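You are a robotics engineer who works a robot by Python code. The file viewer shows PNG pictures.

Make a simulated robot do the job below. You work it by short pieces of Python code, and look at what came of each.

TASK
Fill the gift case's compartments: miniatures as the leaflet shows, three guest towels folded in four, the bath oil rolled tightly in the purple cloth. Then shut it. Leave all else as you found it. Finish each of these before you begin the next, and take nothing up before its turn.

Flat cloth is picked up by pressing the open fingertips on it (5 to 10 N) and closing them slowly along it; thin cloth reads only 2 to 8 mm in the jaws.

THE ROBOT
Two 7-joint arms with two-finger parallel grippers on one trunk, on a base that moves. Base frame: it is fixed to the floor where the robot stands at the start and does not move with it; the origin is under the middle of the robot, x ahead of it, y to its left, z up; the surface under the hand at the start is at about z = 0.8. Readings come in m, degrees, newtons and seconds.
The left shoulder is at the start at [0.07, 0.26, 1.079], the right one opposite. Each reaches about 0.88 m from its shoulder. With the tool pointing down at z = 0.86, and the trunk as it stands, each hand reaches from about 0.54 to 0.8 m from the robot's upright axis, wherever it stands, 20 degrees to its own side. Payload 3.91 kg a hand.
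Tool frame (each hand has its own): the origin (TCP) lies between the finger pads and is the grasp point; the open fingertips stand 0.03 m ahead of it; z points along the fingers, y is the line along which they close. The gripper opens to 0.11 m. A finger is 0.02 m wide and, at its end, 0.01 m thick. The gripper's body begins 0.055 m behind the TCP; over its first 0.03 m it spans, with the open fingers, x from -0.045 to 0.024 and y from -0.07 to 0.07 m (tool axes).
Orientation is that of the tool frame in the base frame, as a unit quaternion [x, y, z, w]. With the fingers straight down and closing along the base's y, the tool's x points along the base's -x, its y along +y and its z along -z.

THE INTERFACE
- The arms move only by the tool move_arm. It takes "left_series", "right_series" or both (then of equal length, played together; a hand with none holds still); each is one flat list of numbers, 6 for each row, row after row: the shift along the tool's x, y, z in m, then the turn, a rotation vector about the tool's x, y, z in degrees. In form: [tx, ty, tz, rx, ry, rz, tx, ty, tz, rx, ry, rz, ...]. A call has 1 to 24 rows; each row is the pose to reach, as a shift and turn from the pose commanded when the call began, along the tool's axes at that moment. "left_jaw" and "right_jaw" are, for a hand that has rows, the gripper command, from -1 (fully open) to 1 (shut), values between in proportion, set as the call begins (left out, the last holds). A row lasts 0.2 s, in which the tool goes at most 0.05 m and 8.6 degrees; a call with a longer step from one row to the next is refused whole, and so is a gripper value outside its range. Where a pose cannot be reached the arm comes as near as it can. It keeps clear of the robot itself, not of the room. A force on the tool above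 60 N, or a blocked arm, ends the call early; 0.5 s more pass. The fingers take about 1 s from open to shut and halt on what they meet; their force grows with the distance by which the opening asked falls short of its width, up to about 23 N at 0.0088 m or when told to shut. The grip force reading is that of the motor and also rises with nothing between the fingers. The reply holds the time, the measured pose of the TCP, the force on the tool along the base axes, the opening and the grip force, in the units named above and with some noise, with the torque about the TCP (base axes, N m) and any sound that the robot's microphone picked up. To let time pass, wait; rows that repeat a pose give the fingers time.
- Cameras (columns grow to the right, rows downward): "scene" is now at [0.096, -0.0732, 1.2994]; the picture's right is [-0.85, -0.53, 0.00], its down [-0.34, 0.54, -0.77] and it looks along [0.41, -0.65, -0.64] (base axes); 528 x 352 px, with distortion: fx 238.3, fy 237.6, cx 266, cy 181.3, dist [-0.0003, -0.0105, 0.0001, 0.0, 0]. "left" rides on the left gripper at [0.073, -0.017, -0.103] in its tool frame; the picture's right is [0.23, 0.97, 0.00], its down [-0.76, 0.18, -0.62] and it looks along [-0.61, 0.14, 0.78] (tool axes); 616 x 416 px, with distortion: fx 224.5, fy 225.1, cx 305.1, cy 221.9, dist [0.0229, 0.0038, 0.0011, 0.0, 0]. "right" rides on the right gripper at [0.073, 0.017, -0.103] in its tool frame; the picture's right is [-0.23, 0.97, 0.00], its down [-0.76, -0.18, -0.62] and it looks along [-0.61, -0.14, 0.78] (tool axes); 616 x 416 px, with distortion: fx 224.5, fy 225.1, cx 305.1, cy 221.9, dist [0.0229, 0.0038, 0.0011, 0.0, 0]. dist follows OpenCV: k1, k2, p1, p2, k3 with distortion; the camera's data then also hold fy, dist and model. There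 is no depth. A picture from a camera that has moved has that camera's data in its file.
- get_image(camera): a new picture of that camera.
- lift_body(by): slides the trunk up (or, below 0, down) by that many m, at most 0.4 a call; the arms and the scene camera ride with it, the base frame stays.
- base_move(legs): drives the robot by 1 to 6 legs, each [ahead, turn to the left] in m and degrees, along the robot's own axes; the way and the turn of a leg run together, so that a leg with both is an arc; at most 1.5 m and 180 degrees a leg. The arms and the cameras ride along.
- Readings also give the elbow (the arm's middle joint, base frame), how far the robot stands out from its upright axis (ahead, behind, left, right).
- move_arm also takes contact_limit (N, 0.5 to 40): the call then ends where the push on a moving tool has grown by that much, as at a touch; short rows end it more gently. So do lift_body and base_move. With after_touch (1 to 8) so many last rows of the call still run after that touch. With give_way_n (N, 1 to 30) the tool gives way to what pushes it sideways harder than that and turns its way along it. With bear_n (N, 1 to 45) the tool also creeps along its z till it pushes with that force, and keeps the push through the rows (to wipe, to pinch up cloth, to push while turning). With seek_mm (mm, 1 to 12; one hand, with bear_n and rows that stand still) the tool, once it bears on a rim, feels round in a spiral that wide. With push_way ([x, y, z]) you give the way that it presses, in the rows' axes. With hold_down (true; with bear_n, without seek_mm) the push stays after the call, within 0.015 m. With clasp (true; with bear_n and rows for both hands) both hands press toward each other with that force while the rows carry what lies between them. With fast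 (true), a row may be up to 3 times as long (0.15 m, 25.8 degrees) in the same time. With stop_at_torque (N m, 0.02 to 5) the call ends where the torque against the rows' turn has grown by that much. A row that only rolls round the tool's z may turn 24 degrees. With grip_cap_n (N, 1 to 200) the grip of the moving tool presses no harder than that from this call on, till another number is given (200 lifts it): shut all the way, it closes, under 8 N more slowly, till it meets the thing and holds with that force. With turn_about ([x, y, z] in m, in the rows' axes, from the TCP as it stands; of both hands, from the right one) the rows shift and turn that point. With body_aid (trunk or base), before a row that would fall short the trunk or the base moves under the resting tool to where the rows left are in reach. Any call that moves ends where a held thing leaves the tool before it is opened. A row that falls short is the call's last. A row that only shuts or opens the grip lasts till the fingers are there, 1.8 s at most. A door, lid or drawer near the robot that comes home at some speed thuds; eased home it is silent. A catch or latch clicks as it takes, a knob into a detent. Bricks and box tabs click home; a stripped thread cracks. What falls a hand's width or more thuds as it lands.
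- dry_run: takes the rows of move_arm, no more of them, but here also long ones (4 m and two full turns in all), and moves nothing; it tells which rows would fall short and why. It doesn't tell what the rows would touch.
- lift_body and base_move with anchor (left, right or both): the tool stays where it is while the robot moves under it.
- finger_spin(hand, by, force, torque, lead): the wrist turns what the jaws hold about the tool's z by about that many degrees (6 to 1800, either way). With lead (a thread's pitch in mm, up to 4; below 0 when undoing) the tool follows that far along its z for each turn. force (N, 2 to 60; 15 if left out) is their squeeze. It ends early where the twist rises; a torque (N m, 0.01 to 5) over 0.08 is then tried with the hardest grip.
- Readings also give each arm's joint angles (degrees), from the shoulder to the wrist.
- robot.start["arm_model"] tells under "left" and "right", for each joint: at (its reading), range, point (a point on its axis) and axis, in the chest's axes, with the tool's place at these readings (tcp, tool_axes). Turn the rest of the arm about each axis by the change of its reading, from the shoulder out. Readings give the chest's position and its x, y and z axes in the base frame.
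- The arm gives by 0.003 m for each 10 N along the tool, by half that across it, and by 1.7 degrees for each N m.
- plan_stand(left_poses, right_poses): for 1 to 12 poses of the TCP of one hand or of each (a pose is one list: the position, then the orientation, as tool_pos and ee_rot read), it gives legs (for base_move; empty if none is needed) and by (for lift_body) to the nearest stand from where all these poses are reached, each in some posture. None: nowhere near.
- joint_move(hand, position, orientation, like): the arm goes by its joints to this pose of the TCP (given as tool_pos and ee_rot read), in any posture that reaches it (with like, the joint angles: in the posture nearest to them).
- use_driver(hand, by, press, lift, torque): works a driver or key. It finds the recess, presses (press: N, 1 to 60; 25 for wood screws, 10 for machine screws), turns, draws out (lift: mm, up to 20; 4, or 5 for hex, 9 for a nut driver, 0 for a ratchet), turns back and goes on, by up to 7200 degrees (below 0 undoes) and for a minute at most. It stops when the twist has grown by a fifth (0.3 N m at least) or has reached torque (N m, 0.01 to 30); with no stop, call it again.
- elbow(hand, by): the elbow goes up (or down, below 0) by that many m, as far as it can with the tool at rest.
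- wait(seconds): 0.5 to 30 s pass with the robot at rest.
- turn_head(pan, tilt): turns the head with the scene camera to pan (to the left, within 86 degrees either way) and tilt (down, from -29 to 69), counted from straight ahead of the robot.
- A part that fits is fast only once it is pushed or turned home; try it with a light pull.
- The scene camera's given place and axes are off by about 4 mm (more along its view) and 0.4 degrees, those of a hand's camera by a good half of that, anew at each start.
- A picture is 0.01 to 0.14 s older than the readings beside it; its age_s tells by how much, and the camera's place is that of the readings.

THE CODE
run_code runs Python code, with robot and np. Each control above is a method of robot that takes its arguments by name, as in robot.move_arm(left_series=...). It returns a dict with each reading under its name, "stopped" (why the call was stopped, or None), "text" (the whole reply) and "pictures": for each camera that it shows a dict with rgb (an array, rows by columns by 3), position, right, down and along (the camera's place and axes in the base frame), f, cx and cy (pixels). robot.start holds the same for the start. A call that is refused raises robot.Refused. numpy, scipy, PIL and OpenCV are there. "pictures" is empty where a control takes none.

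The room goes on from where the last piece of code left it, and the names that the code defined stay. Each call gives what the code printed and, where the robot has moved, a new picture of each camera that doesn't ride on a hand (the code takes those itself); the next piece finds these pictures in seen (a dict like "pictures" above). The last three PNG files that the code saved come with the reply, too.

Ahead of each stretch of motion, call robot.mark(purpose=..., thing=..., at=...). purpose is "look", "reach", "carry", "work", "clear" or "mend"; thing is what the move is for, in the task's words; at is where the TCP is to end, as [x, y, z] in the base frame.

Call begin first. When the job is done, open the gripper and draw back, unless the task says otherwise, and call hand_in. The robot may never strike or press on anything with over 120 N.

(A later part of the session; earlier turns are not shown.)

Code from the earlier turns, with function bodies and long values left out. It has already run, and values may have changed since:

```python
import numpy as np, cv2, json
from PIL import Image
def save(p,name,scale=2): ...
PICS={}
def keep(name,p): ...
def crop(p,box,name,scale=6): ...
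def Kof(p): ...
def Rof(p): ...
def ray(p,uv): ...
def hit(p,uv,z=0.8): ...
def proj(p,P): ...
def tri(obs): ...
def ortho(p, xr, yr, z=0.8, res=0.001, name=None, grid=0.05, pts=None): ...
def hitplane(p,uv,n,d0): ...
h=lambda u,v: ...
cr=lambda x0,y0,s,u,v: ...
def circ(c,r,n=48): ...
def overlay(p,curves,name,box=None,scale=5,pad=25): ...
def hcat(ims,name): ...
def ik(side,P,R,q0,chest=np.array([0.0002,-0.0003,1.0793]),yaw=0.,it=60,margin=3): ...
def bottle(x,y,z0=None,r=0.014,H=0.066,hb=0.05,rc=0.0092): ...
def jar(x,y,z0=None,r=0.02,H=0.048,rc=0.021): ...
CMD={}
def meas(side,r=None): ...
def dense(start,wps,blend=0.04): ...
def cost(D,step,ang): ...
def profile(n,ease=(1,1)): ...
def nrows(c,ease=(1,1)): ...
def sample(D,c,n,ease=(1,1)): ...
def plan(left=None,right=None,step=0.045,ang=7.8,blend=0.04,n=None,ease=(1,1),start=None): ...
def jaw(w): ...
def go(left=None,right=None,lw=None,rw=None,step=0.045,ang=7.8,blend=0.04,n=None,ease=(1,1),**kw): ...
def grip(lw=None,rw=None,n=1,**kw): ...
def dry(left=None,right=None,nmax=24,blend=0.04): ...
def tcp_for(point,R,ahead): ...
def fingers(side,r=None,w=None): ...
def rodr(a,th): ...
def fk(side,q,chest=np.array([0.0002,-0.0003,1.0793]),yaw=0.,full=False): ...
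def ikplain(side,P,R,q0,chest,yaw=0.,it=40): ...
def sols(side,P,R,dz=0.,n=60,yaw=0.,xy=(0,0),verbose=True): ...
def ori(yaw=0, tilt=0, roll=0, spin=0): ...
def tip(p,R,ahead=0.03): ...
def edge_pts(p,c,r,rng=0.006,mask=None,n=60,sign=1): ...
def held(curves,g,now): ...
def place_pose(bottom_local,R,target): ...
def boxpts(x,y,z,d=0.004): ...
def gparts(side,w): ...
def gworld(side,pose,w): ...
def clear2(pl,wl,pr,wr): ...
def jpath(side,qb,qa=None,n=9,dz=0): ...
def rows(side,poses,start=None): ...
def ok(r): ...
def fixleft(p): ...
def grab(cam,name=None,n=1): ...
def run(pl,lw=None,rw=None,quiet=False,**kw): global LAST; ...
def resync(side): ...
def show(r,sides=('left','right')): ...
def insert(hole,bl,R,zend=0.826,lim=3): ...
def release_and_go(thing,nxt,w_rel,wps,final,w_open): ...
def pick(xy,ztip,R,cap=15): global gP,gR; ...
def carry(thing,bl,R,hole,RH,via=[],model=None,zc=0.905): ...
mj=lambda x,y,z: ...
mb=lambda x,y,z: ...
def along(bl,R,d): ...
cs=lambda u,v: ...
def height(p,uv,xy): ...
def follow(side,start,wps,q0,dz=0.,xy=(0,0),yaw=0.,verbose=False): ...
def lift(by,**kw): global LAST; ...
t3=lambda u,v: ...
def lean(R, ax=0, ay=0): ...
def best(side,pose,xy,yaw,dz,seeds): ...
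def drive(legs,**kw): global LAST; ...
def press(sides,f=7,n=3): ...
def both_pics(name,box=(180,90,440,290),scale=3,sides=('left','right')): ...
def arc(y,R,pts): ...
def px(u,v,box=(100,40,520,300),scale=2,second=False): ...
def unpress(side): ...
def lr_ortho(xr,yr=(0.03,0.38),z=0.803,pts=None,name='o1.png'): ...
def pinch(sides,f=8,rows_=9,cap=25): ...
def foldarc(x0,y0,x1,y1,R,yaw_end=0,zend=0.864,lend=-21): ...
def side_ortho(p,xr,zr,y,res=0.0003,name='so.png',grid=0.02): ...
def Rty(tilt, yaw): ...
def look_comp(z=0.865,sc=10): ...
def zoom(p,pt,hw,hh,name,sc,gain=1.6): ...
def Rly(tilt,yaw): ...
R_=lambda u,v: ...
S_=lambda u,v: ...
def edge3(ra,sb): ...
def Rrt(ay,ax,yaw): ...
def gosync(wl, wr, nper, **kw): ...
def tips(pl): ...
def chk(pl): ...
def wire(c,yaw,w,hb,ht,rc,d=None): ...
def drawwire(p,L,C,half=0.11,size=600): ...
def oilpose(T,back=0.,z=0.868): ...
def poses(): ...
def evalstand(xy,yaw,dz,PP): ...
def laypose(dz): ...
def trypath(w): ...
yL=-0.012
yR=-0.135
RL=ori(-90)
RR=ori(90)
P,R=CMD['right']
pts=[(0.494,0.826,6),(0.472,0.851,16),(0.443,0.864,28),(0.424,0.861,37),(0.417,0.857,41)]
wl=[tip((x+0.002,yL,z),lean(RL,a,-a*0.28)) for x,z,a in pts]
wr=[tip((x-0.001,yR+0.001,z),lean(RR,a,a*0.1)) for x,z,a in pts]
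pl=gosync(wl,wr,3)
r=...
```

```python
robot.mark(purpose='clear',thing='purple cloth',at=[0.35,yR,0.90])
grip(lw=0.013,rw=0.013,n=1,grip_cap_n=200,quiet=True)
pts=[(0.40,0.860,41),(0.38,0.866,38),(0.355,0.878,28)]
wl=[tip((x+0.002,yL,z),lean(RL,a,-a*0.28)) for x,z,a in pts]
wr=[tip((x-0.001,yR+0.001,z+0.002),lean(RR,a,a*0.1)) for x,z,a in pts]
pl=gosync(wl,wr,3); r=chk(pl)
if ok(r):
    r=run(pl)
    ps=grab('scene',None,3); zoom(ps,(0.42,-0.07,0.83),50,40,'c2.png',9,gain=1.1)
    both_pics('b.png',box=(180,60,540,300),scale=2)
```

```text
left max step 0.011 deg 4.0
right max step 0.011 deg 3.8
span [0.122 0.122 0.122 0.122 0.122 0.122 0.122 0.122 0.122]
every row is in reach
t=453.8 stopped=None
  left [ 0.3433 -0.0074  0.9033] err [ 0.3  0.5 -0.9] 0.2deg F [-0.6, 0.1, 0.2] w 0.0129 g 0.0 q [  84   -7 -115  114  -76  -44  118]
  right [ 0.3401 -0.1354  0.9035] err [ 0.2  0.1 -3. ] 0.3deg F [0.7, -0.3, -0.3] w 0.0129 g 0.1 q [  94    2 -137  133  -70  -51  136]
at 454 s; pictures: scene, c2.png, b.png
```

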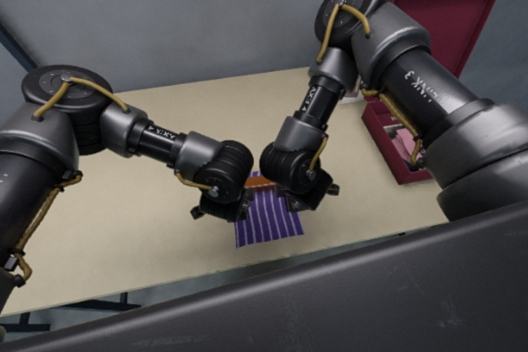

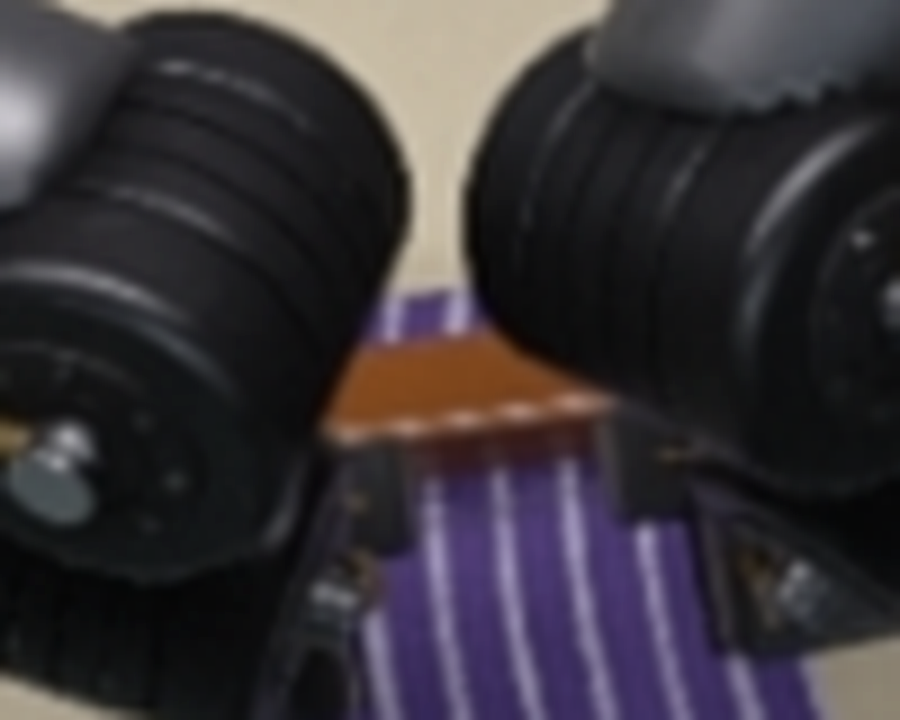

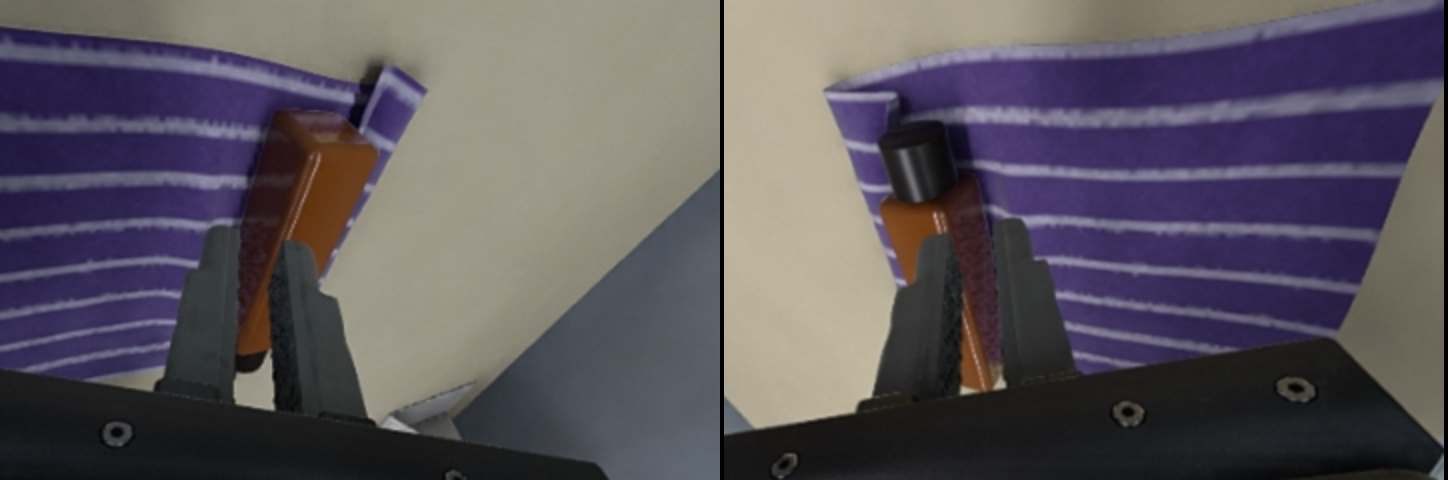

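```python
pL_,pR_=lr_ortho((0.20,0.52),yr=(-0.20,0.06),z=0.802)
PICS['l_A1']=pL_; PICS['r_A1']=pR_
hcat([np.array(Image.fromarray(pL_['rgb']).crop((300,75,420,175)).resize((840,700),Image.BICUBIC)),np.array(Image.fromarray(pR_['rgb']).crop((215,75,335,175)).resize((840,700),Image.BICUBIC))],'b.png')
```

```text
at 454 s; pictures: o1.png, b.png
```

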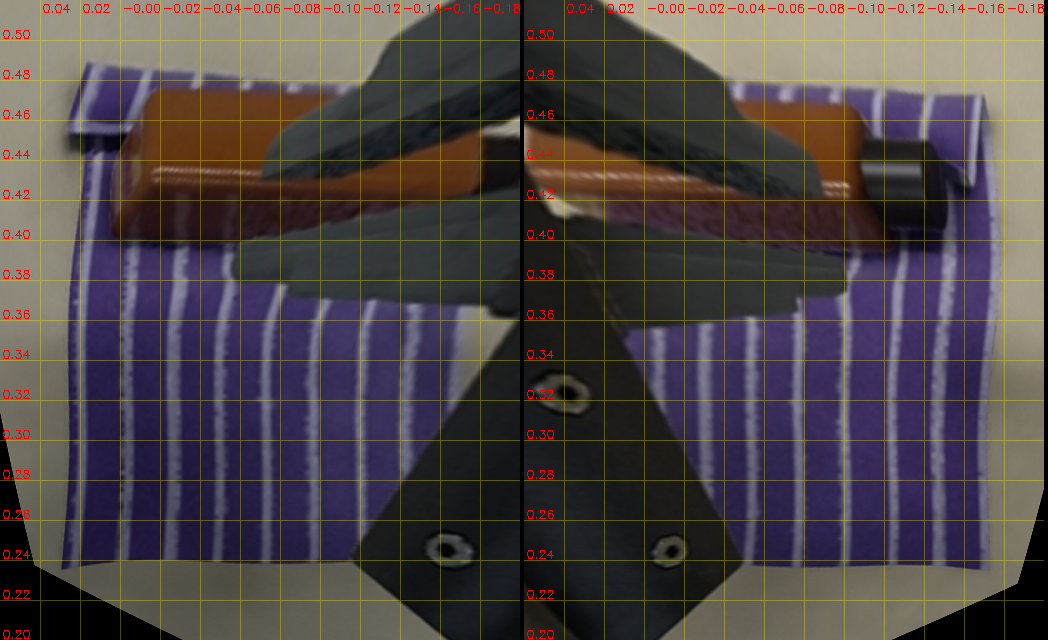

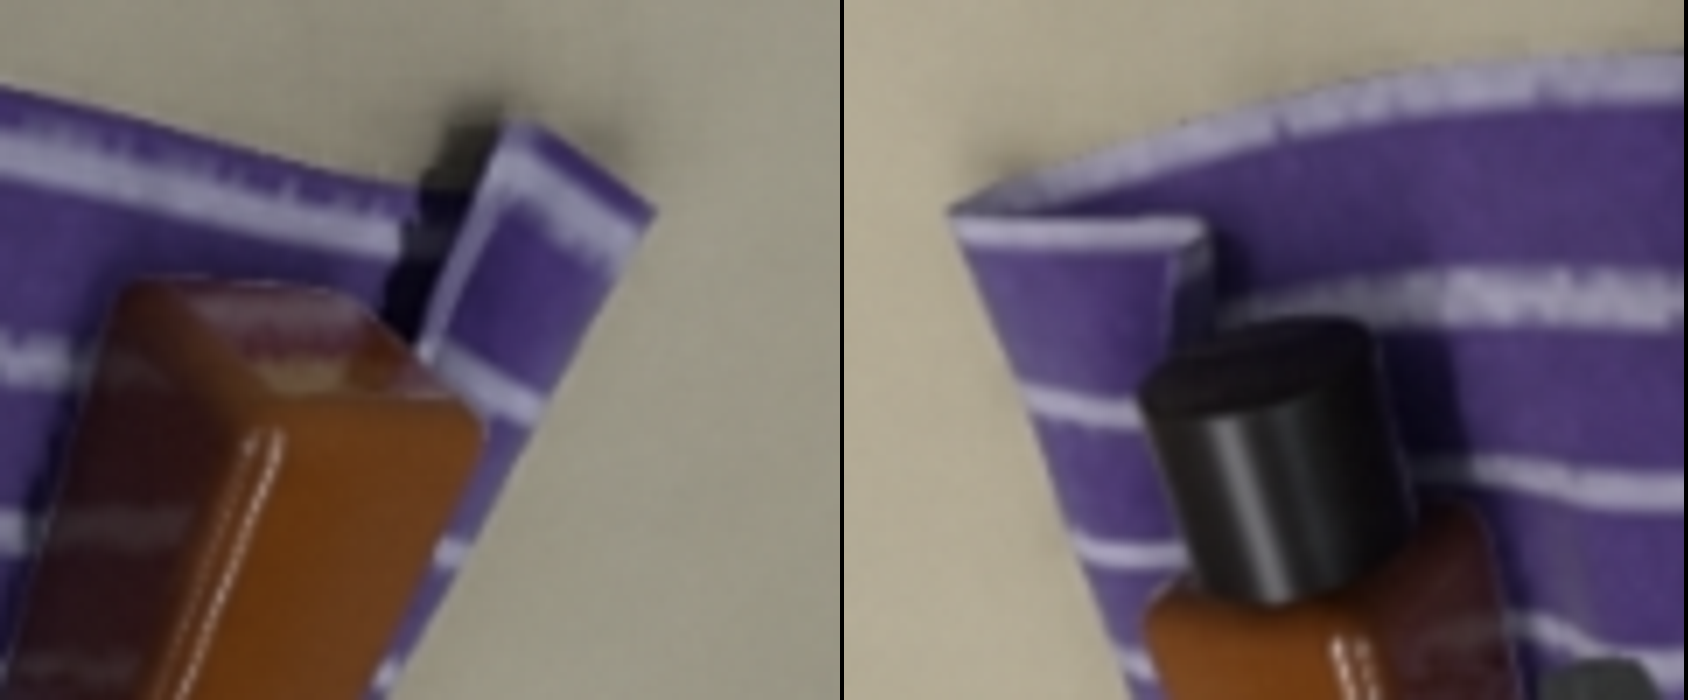

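```python
wl=[tip((0.31,0.03,0.885),lean(RL,12,-4)),tip((0.26,0.055,0.87),RL)]
wr=[tip((0.385,-0.105,0.885),lean(RR,12,0)),tip((0.416,-0.066,0.87),RR),tip((0.416,-0.064,0.815),RR)]
r=dry(left=wl,right=wr,blend=0.02)
if ok(r):
    robot.mark(purpose='mend',thing='bath oil',at=[0.416,-0.064,0.845])
    pl=plan(left=wl,right=wr[:2],step=0.03,ang=6,blend=0.02,ease=(1,0))
    r=run(pl,lw=0.023,rw=0.062,quiet=True)
    r=go(right=wr[2:],step=0.025,ease=(0,1))
    r=grip(rw=0,n=1,grip_cap_n=20)
    both_pics('b.png',box=(100,20,520,300),scale=2)
```

```text
rows 7 | every row is in reach
t=456.9 stopped=None
  right [ 0.4168 -0.0648  0.8416] err [ 0.8 -0.8 -3.4] 0.3deg F [0.3, -0.4, -0.2] w 0.062 g 0.1 q [  86    6 -123   91  -56   -4   88]
t=462.1 stopped=None
  right [ 0.4169 -0.064   0.8413] err [ 0.9  0.  -3.7] 0.1deg F [0.8, -0.1, -2.3] w 0.0409 g 18.2 q [  86    6 -123   91  -57   -4   88]
at 465 s; pictures: scene, b.png
```

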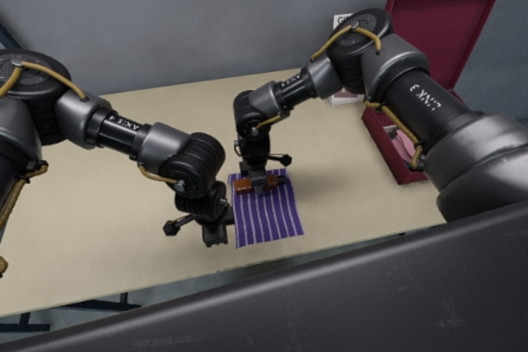

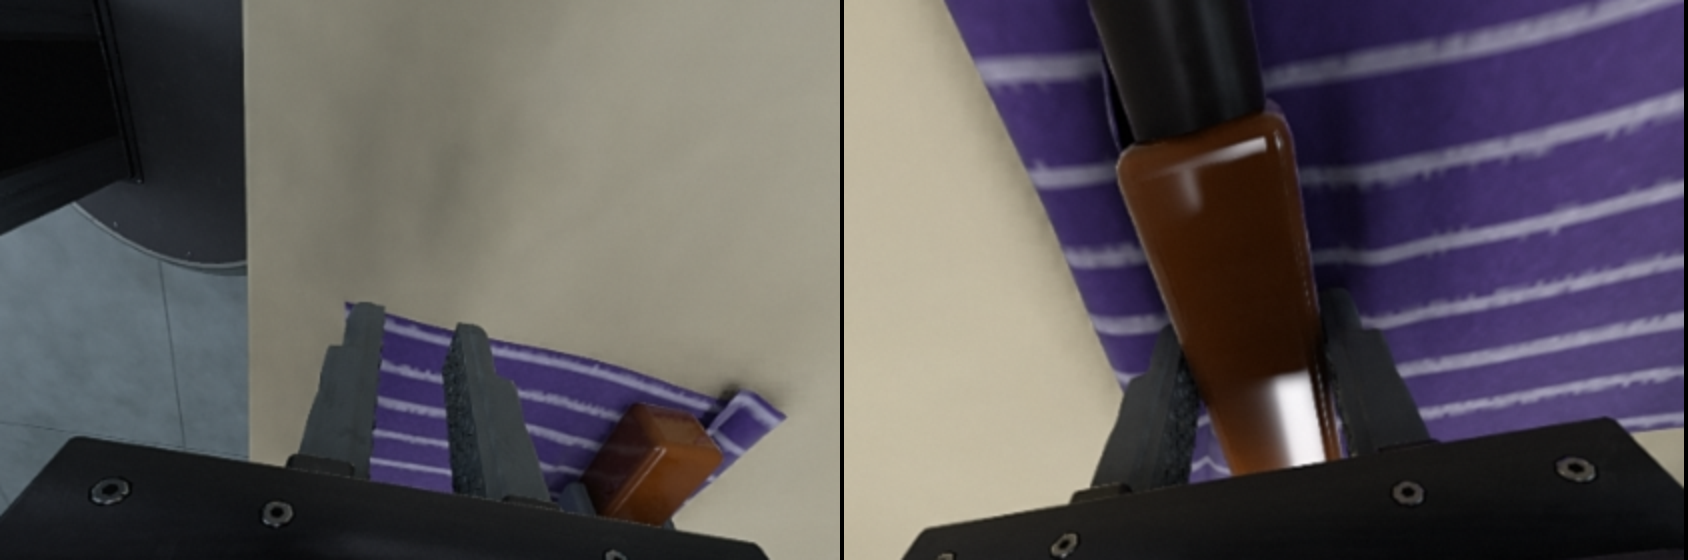

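```python
P,R=CMD['right']
r=go(right=[(P+np.array([0,0,0.012]),R),(P+np.array([-0.018,0,0.012]),R)],step=0.01,blend=0.008)
pL_,pR_=lr_ortho((0.20,0.52),yr=(-0.20,0.06),z=0.802)
both_pics('b.png',box=(100,20,520,300),scale=2)
ps=grab('scene',None,3); zoom(ps,(0.40,-0.07,0.82),50,45,'c2.png',9,gain=1.1)
```

```text
t=467.8 stopped=None
  right [ 0.3987 -0.0646  0.8525] err [ 0.7 -0.6 -4.5] 0.1deg F [0.5, -0.2, -3.1] w 0.0409 g 18.1 q [  87    7 -122   96  -58   -6   92]
at 475 s; pictures: scene, o1.png, b.png, c2.png
```

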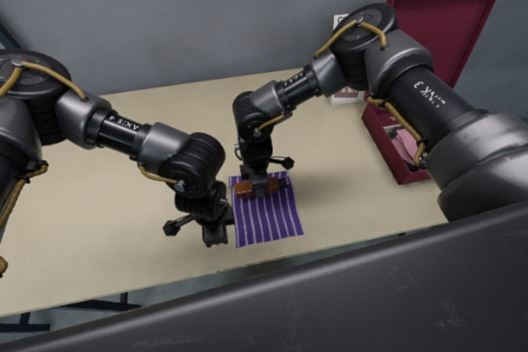

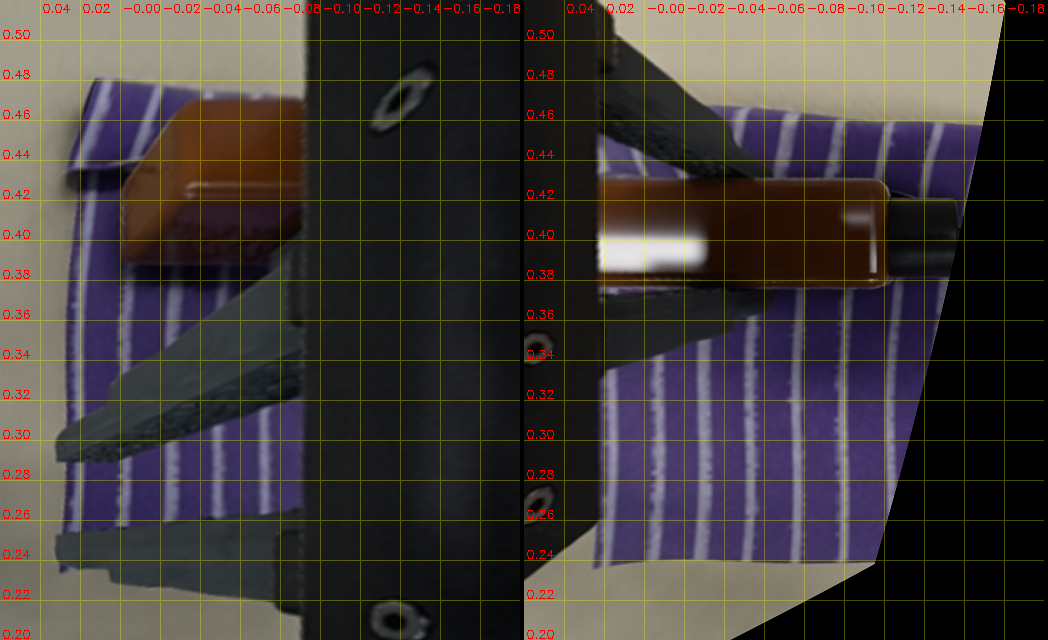

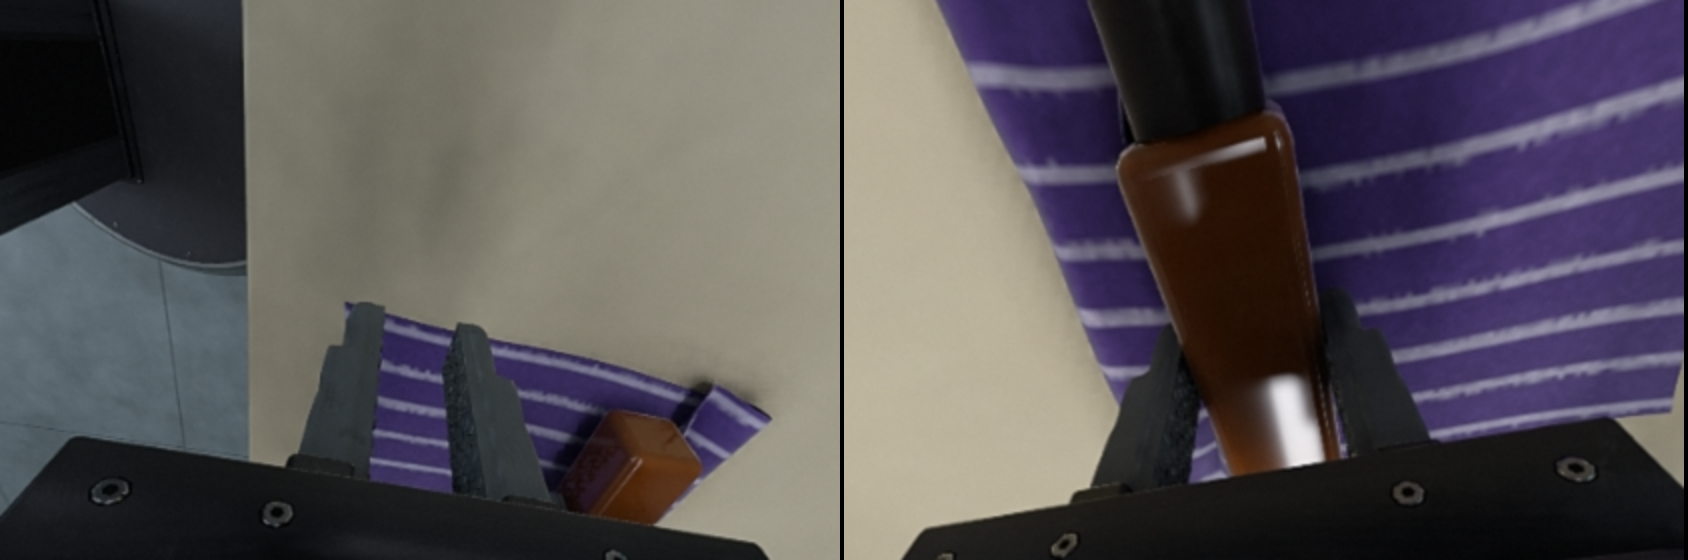

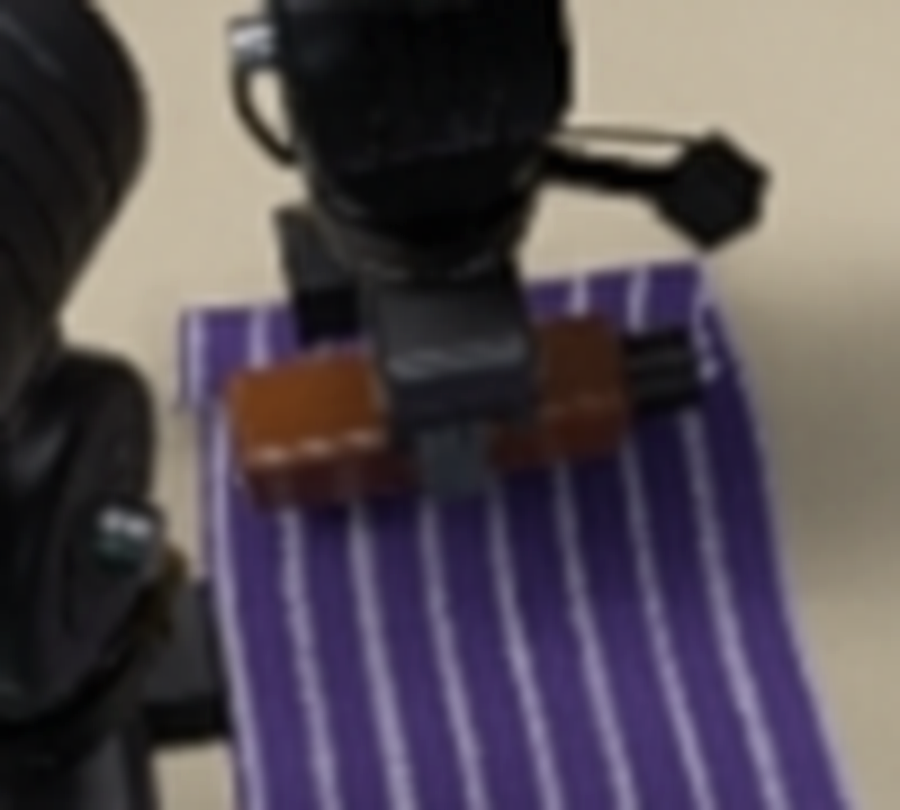

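```python
robot.mark(purpose='mend',thing='purple cloth',at=[0.505,-0.064,0.86])
r=go(right=[(P+np.array([0.02,0,0.022]),R),(P+np.array([0.092,0,0.018]),R)],step=0.018,blend=0.01)
pL_,pR_=lr_ortho((0.20,0.56),yr=(-0.20,0.06),z=0.802)
both_pics('b.png',box=(100,20,520,300),scale=2)
ps=grab('scene',None,3); zoom(ps,(0.43,-0.07,0.82),50,50,'c2.png',9,gain=1.1)
```

```text
t=477.1 stopped=None
  right [ 0.5091 -0.0642  0.8592] err [ 1.1 -0.2 -3.8] 0.2deg F [0.3, -0.2, -3.2] w 0.0409 g 18.0 q [  88    2 -125   69  -56    9   74]
at 484 s; pictures: scene, o1.png, b.png, c2.png
```

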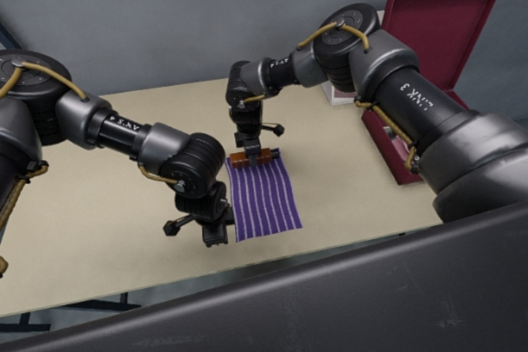

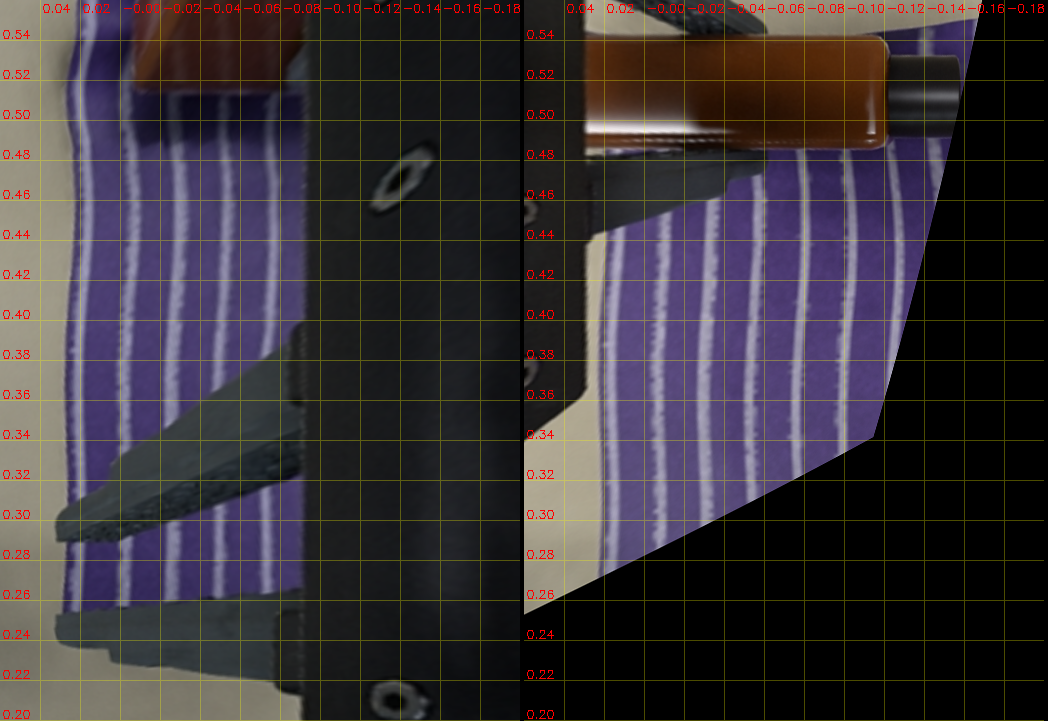

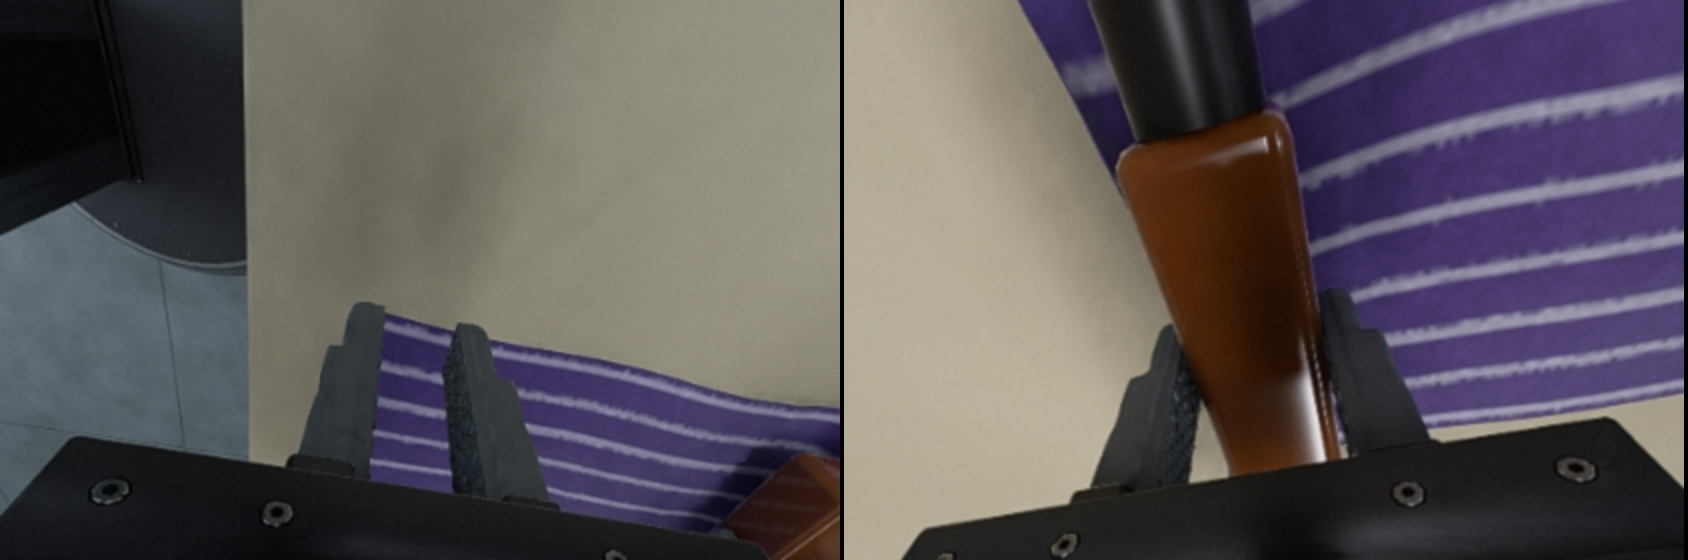

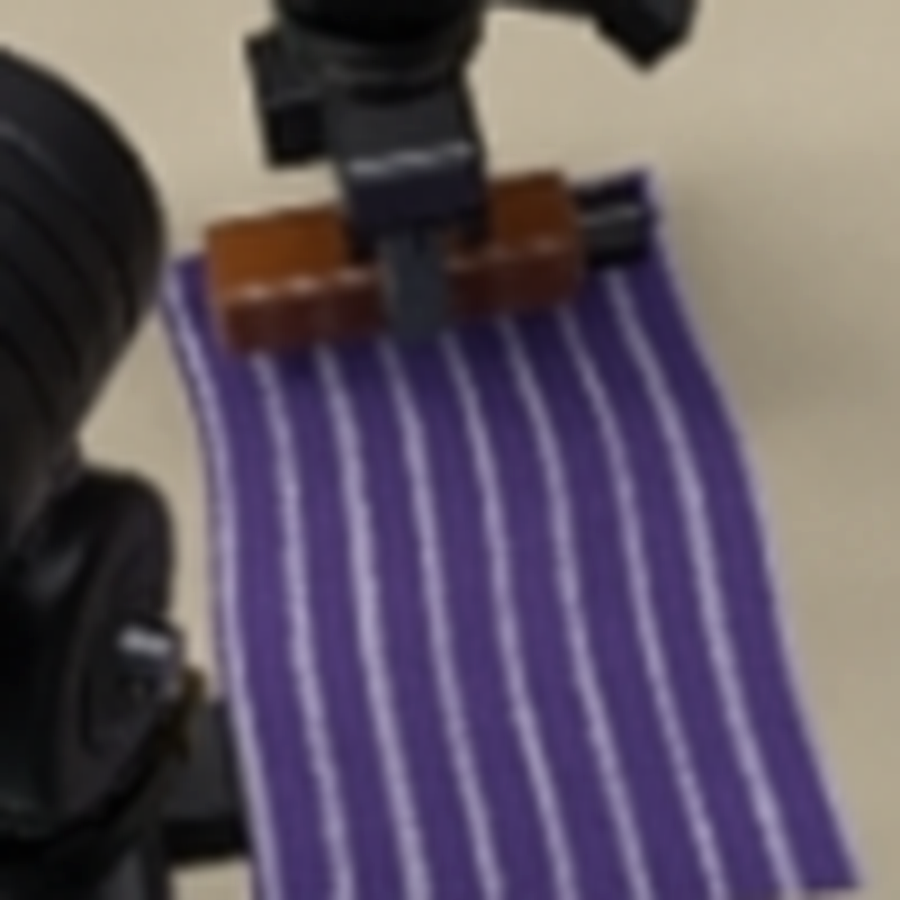

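```python
robot.mark(purpose='mend',thing='bath oil',at=[0.511,-0.064,0.842])
r=go(right=[(P+np.array([0.095,0,0.0005]),R)],step=0.01)
r=go(right=[(P+np.array([0.095,0,0.0005]),R),(P+np.array([0.095,0,0.011]),R)],rw=0.056,n=4,grip_cap_n=200,blend=0.001) if False else grip(rw=0.056,n=1,grip_cap_n=200)
r=go(right=[(P+np.array([0.095,0,0.010]),R)],step=0.01)
pR=grab('right',None,2); save(pR,'r.png'); pL=grab('left',None,2); crop(pL,(400,160,616,330),'c.png',4)
```

```text
t=485.3 stopped=None
  right [ 0.5123 -0.0643  0.8417] err [ 1.3 -0.3 -3.8] 0.2deg F [0.4, 0.0, -2.6] w 0.0409 g 17.9 q [  85    1 -126   66  -55   10   72]
t=486.4 stopped=None
  right [ 0.5118 -0.0641  0.8425] err [ 0.8 -0.1 -3. ] 0.1deg F [0.6, -0.1, 0.0] w 0.0558 g 0.0 q [  86    2 -126   66  -55    9   72]
t=487.0 stopped=None
  right [ 0.5116 -0.0643  0.8524] err [ 0.6 -0.3 -2.6] 0.1deg F [0.4, -0.2, -0.3] w 0.0558 g 0.1 q [  86    2 -125   67  -56    9   73]
at 487 s; pictures: scene, r.png, c.png
```

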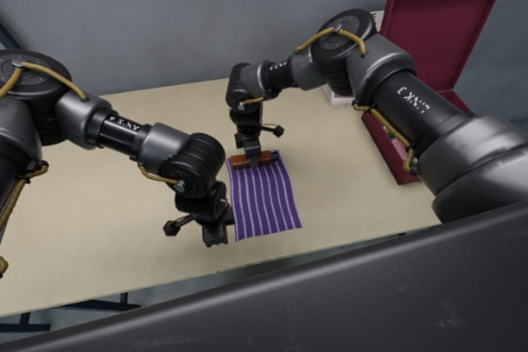

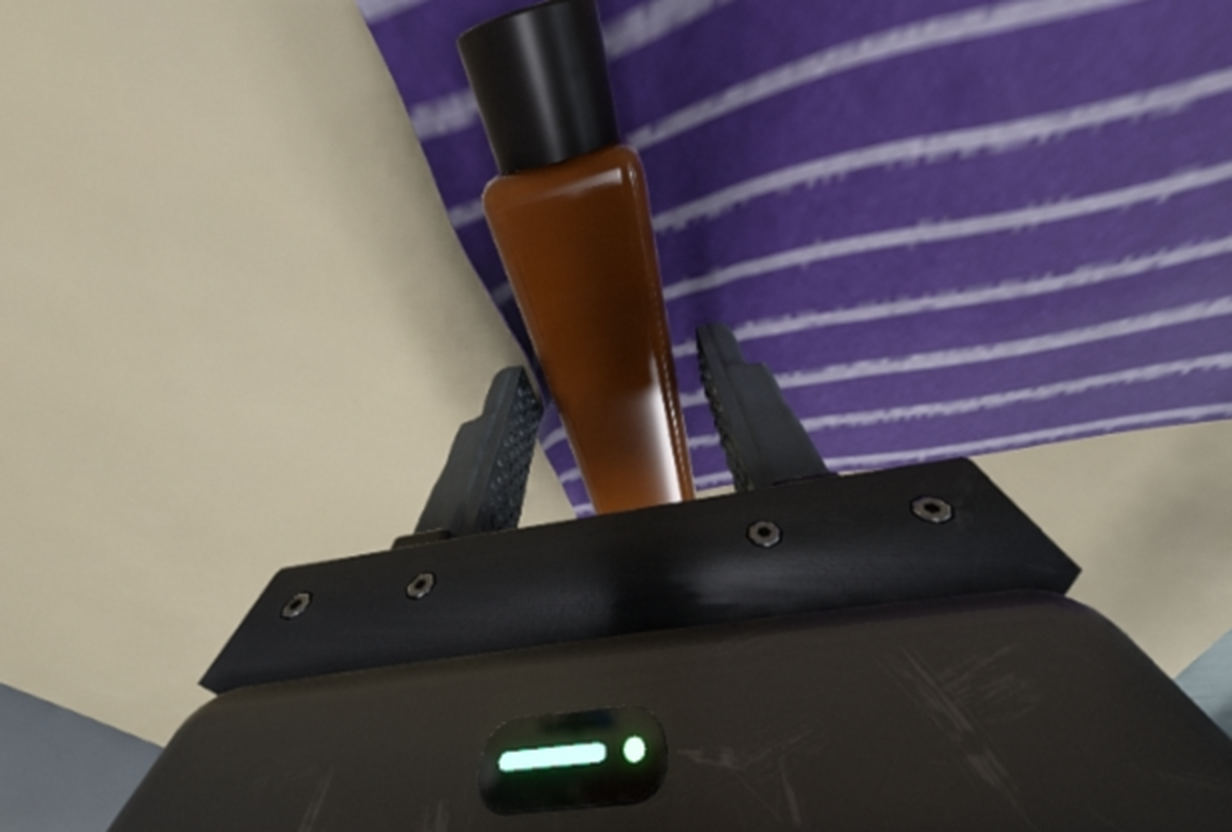

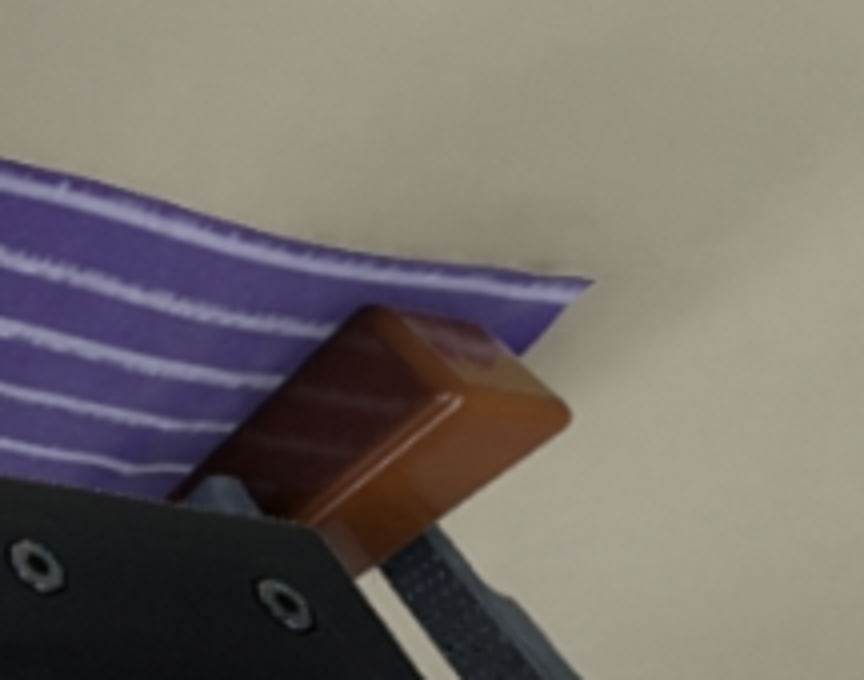

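```python
print('far-left corner',hit(pL,cr(400,160,4,593,281),0.801))
print('far edge right',hit(pR,h(410,110),0.801),hit(pR,h(455,228),0.801),hit(pR,h(580,512),0.801))
ps=grab('scene',None,4)
a=ortho(ps,(0.20,0.58),(-0.22,0.08),z=0.801,res=0.0006,name='o1.png',grid=0.02)
b=ortho(pL,(0.20,0.58),(-0.22,0.08),z=0.801,res=0.0006,name='o1.png',grid=0.02)
c=ortho(pR,(0.20,0.58),(-0.22,0.08),z=0.801,res=0.0006,name='o1.png',grid=0.02)
hcat([a,b,c],'o1.png')
```

```text
far-left corner [0.5486 0.0263 0.801 ]
far edge right [ 0.549  -0.1441  0.801 ] [ 0.5502 -0.1143  0.801 ] [0.5467 0.0199 0.801 ]
at 487 s; pictures: o1.png
```

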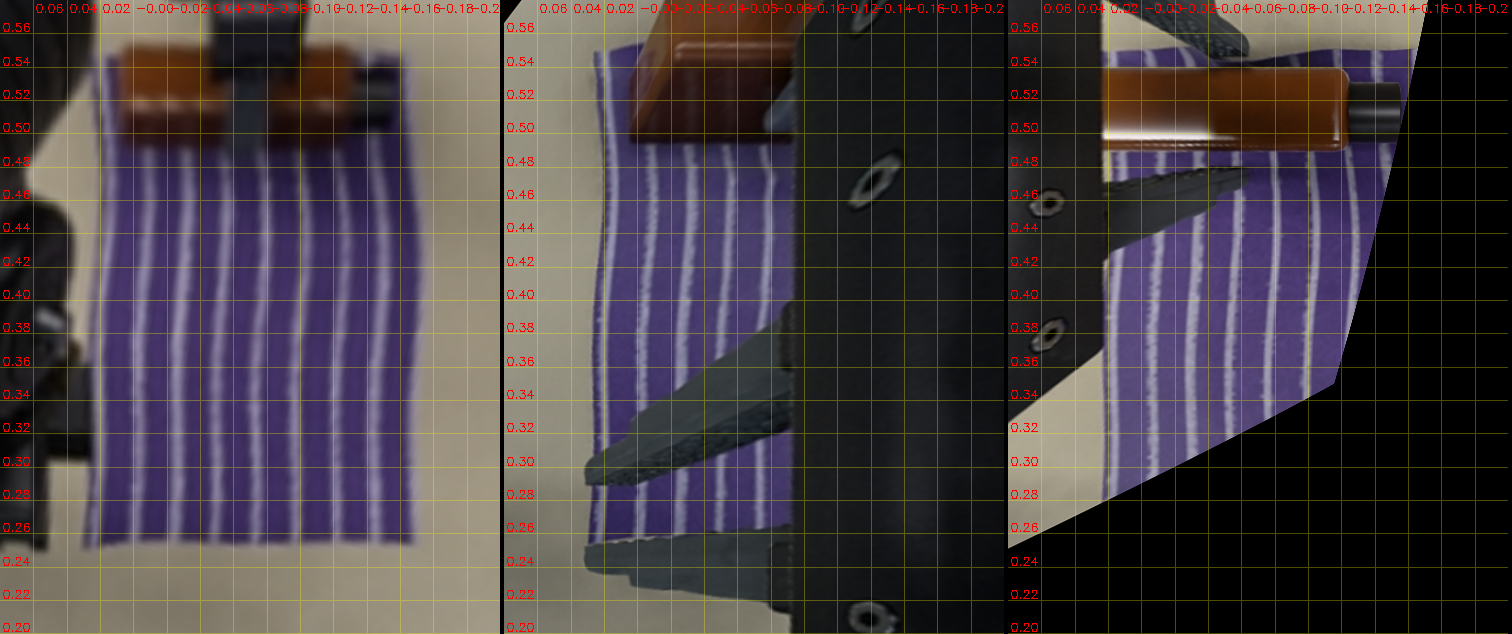

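```python
robot.mark(purpose='carry',thing='bath oil',at=[0.40,-0.064,0.852])
r=grip(rw=0,n=1)
P2,R=CMD['right']; 
if r['right_gripper_width']<0.0405:
    r=go(right=[(P2+np.array([-0.004,0,0.018]),R),(P2+np.array([-0.108,0,0.018]),R),(P2+np.array([-0.112,0,0.001]),R)],step=0.02,blend=0.012)
    ps=grab('scene',None,4)
    a=ortho(ps,(0.20,0.58),(-0.22,0.08),z=0.801,res=0.0006,name='o1.png',grid=0.02)
    pL=grab('left',None,2); b=ortho(pL,(0.20,0.58),(-0.22,0.08),z=0.801,res=0.0006,name='o1.png',grid=0.02)
    hcat([a,b],'o1.png')
```

```text
t=487.8 stopped=None
  right [ 0.5119 -0.0644  0.8522] err [ 0.9 -0.4 -2.8] 0.2deg F [-0.1, 0.0, 0.3] w 0.0396 g 23.0 q [  86    2 -125   67  -56   10   73]
t=490.0 stopped=None
  right [ 0.4    -0.064   0.8525] err [ 1.   0.  -3.5] 0.2deg F [0.7, 0.1, -3.0] w 0.0396 g 23.5 q [  87    7 -121   96  -59   -6   91]
at 490 s; pictures: scene, o1.png
```

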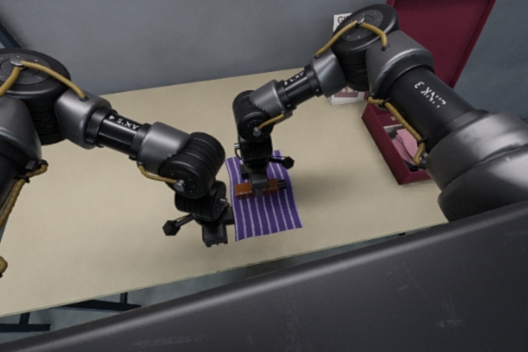

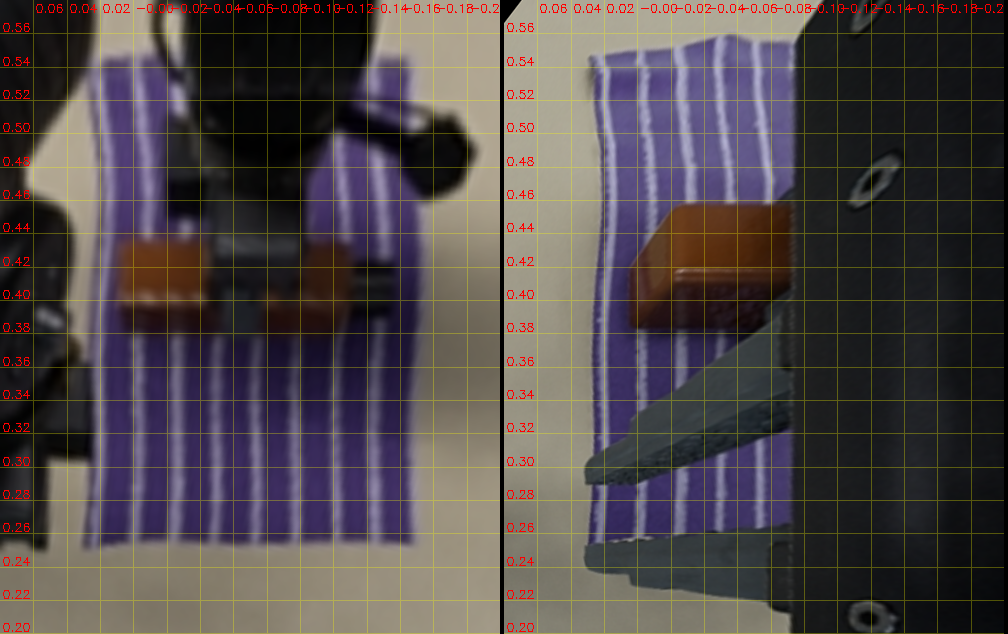

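```python
r=go(right=[(P2+np.array([-0.112,0,-0.0012]),R)],step=0.01,quiet=True)
grip(rw=0.056,n=1,quiet=True)
robot.mark(purpose='reach',thing='purple cloth',at=[0.273,yR,0.835])
r=go(right=[(P2+np.array([-0.112,0,0.035]),R)],step=0.03,ease=(1,0),quiet=True)
wl=[tip((0.268,0.02,0.855),RL),tip((0.273,yL,0.835),RL),tip((0.273,yL,0.822),RL)]
wr=[tip((0.36,-0.11,0.868),RR),tip((0.28,yR,0.85),RR),tip((0.273,yR,0.824),RR)]
r=dry(left=wl,right=wr,blend=0.02)
if ok(r):
    r=go(left=wl,right=wr,lw=0.022,rw=0.022,step=0.03,blend=0.02,ease=(0,1))
    pL_,pR_=lr_ortho((0.22,0.44),yr=(-0.20,0.06),z=0.801,pts=[(0.273+0.011,yL),(0.273-0.011,yL),(0.284,yR),(0.262,yR)])
    both_pics('b.png',box=(100,20,520,300),scale=2)
```

```text
rows 6 | every row is in reach
t=494.5 stopped=None
  left [ 0.2732 -0.0116  0.8505] err [ 0.2  0.4 -1.5] 0.2deg F [-0.6, -0.1, 0.6] w 0.0228 g 0.1 q [  82  -10 -118  104  -66  -14  109]
  right [ 0.2737 -0.1354  0.8507] err [ 0.7 -0.4 -3.3] 0.2deg F [0.6, 0.0, -0.1] w 0.0218 g 0.2 q [  83   15 -124  125  -63  -25  109]
at 495 s; pictures: scene, o1.png, b.png
```

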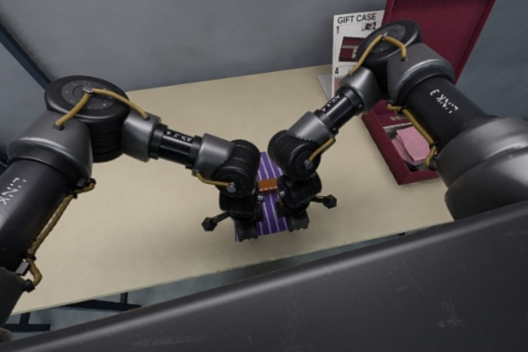

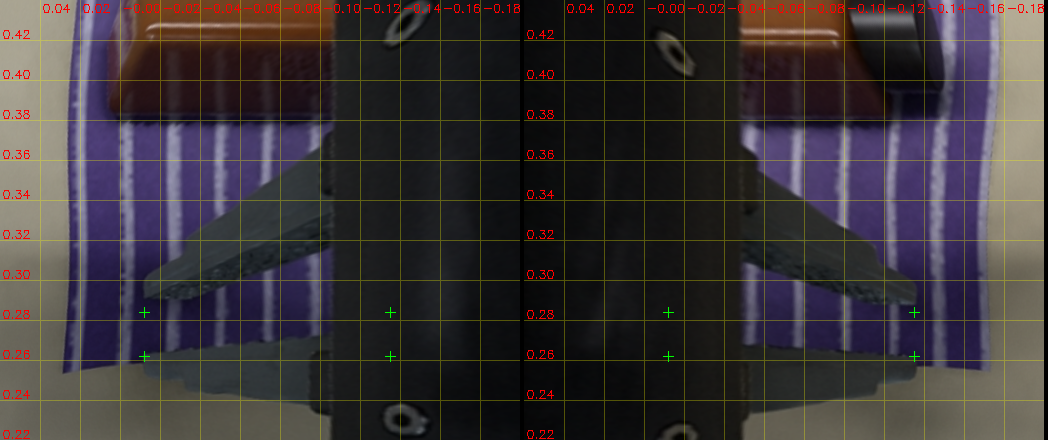

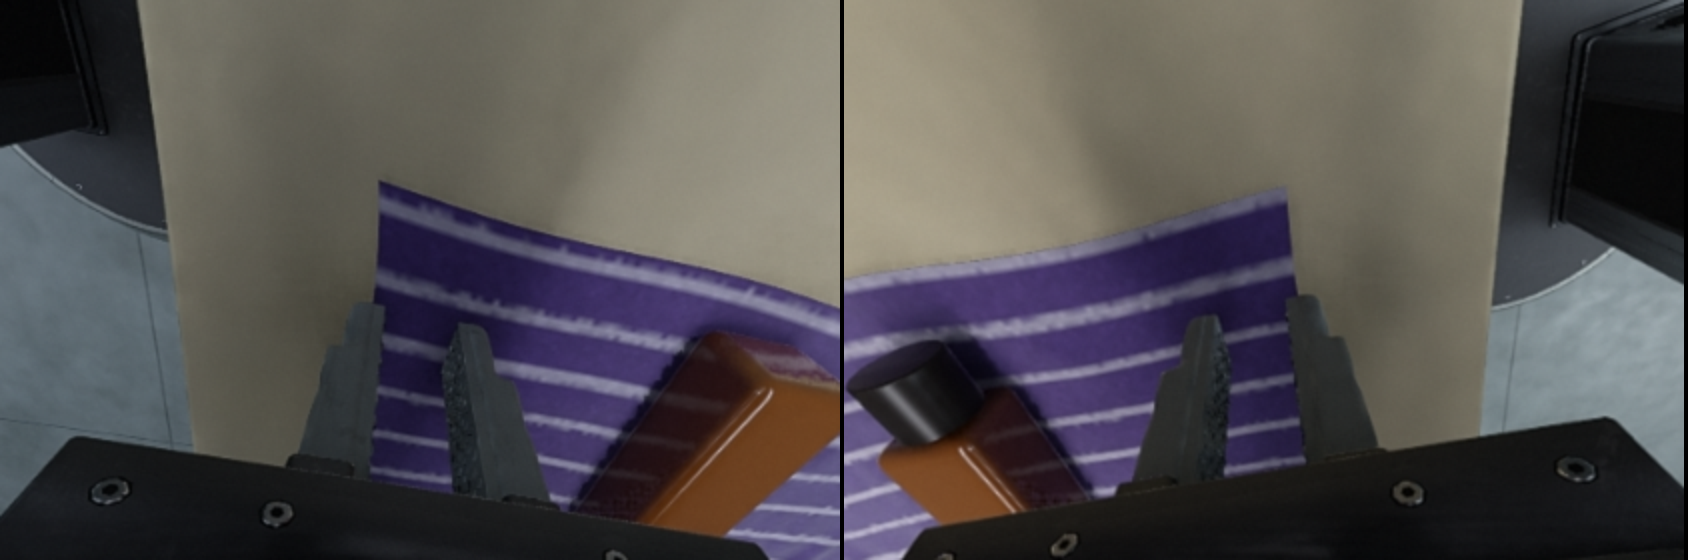

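```python
def pinch2(sides,f=7,mid=0.013):
    press(sides,f=f)
    kw=lambda w:dict(lw=w if 'left' in sides else None,rw=w if 'right' in sides else None)
    run({s:[CMD[s]]*2 for s in sides},bear_n=f,grip_cap_n=200,quiet=True,**kw(mid))
    r=run({s:[CMD[s]]*3 for s in sides},bear_n=f,**kw(0))
    for s in sides: unpress(s)
    return r
r=go(left=[tip((0.2732,yL,0.806),RL)],right=[tip((0.2727,yR,0.808),RR)],step=0.015,quiet=True)
robot.mark(purpose='work',thing='purple cloth',at=[0.273,yR,0.831])
r=pinch2(('left','right'))
pL_,pR_=lr_ortho((0.22,0.44),yr=(-0.20,0.06),z=0.801)
both_pics('b.png',box=(180,90,440,290),scale=3)
```

```text
t=496.6 stopped=None
  left [ 0.2725 -0.0111  0.8311] err [0. 0. 0.] 0.2deg F [-0.2, 0.9, 7.7] w 0.0195 g 0.2 q [  79  -10 -119  101  -65  -16  106]
  right [ 0.2733 -0.1352  0.831 ] err [0. 0. 0.] 0.2deg F [1.3, -1.1, 9.7] w 0.0215 g 0.1 q [  81   15 -125  122  -62  -27  106]
t=503.0 stopped=None
  left [ 0.2727 -0.0113  0.8311] err [0. 0. 0.] 0.5deg F [-1.6, -0.4, 6.5] w 0.0 g 18.0 q [  79  -10 -119  101  -65  -15  106]
  right [ 0.2728 -0.1347  0.831 ] err [0. 0. 0.] 0.2deg F [1.3, -1.0, 8.6] w 0.0033 g 3.2 q [  80   15 -125  122  -62  -27  106]
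at 503 s; pictures: scene, o1.png, b.png
```

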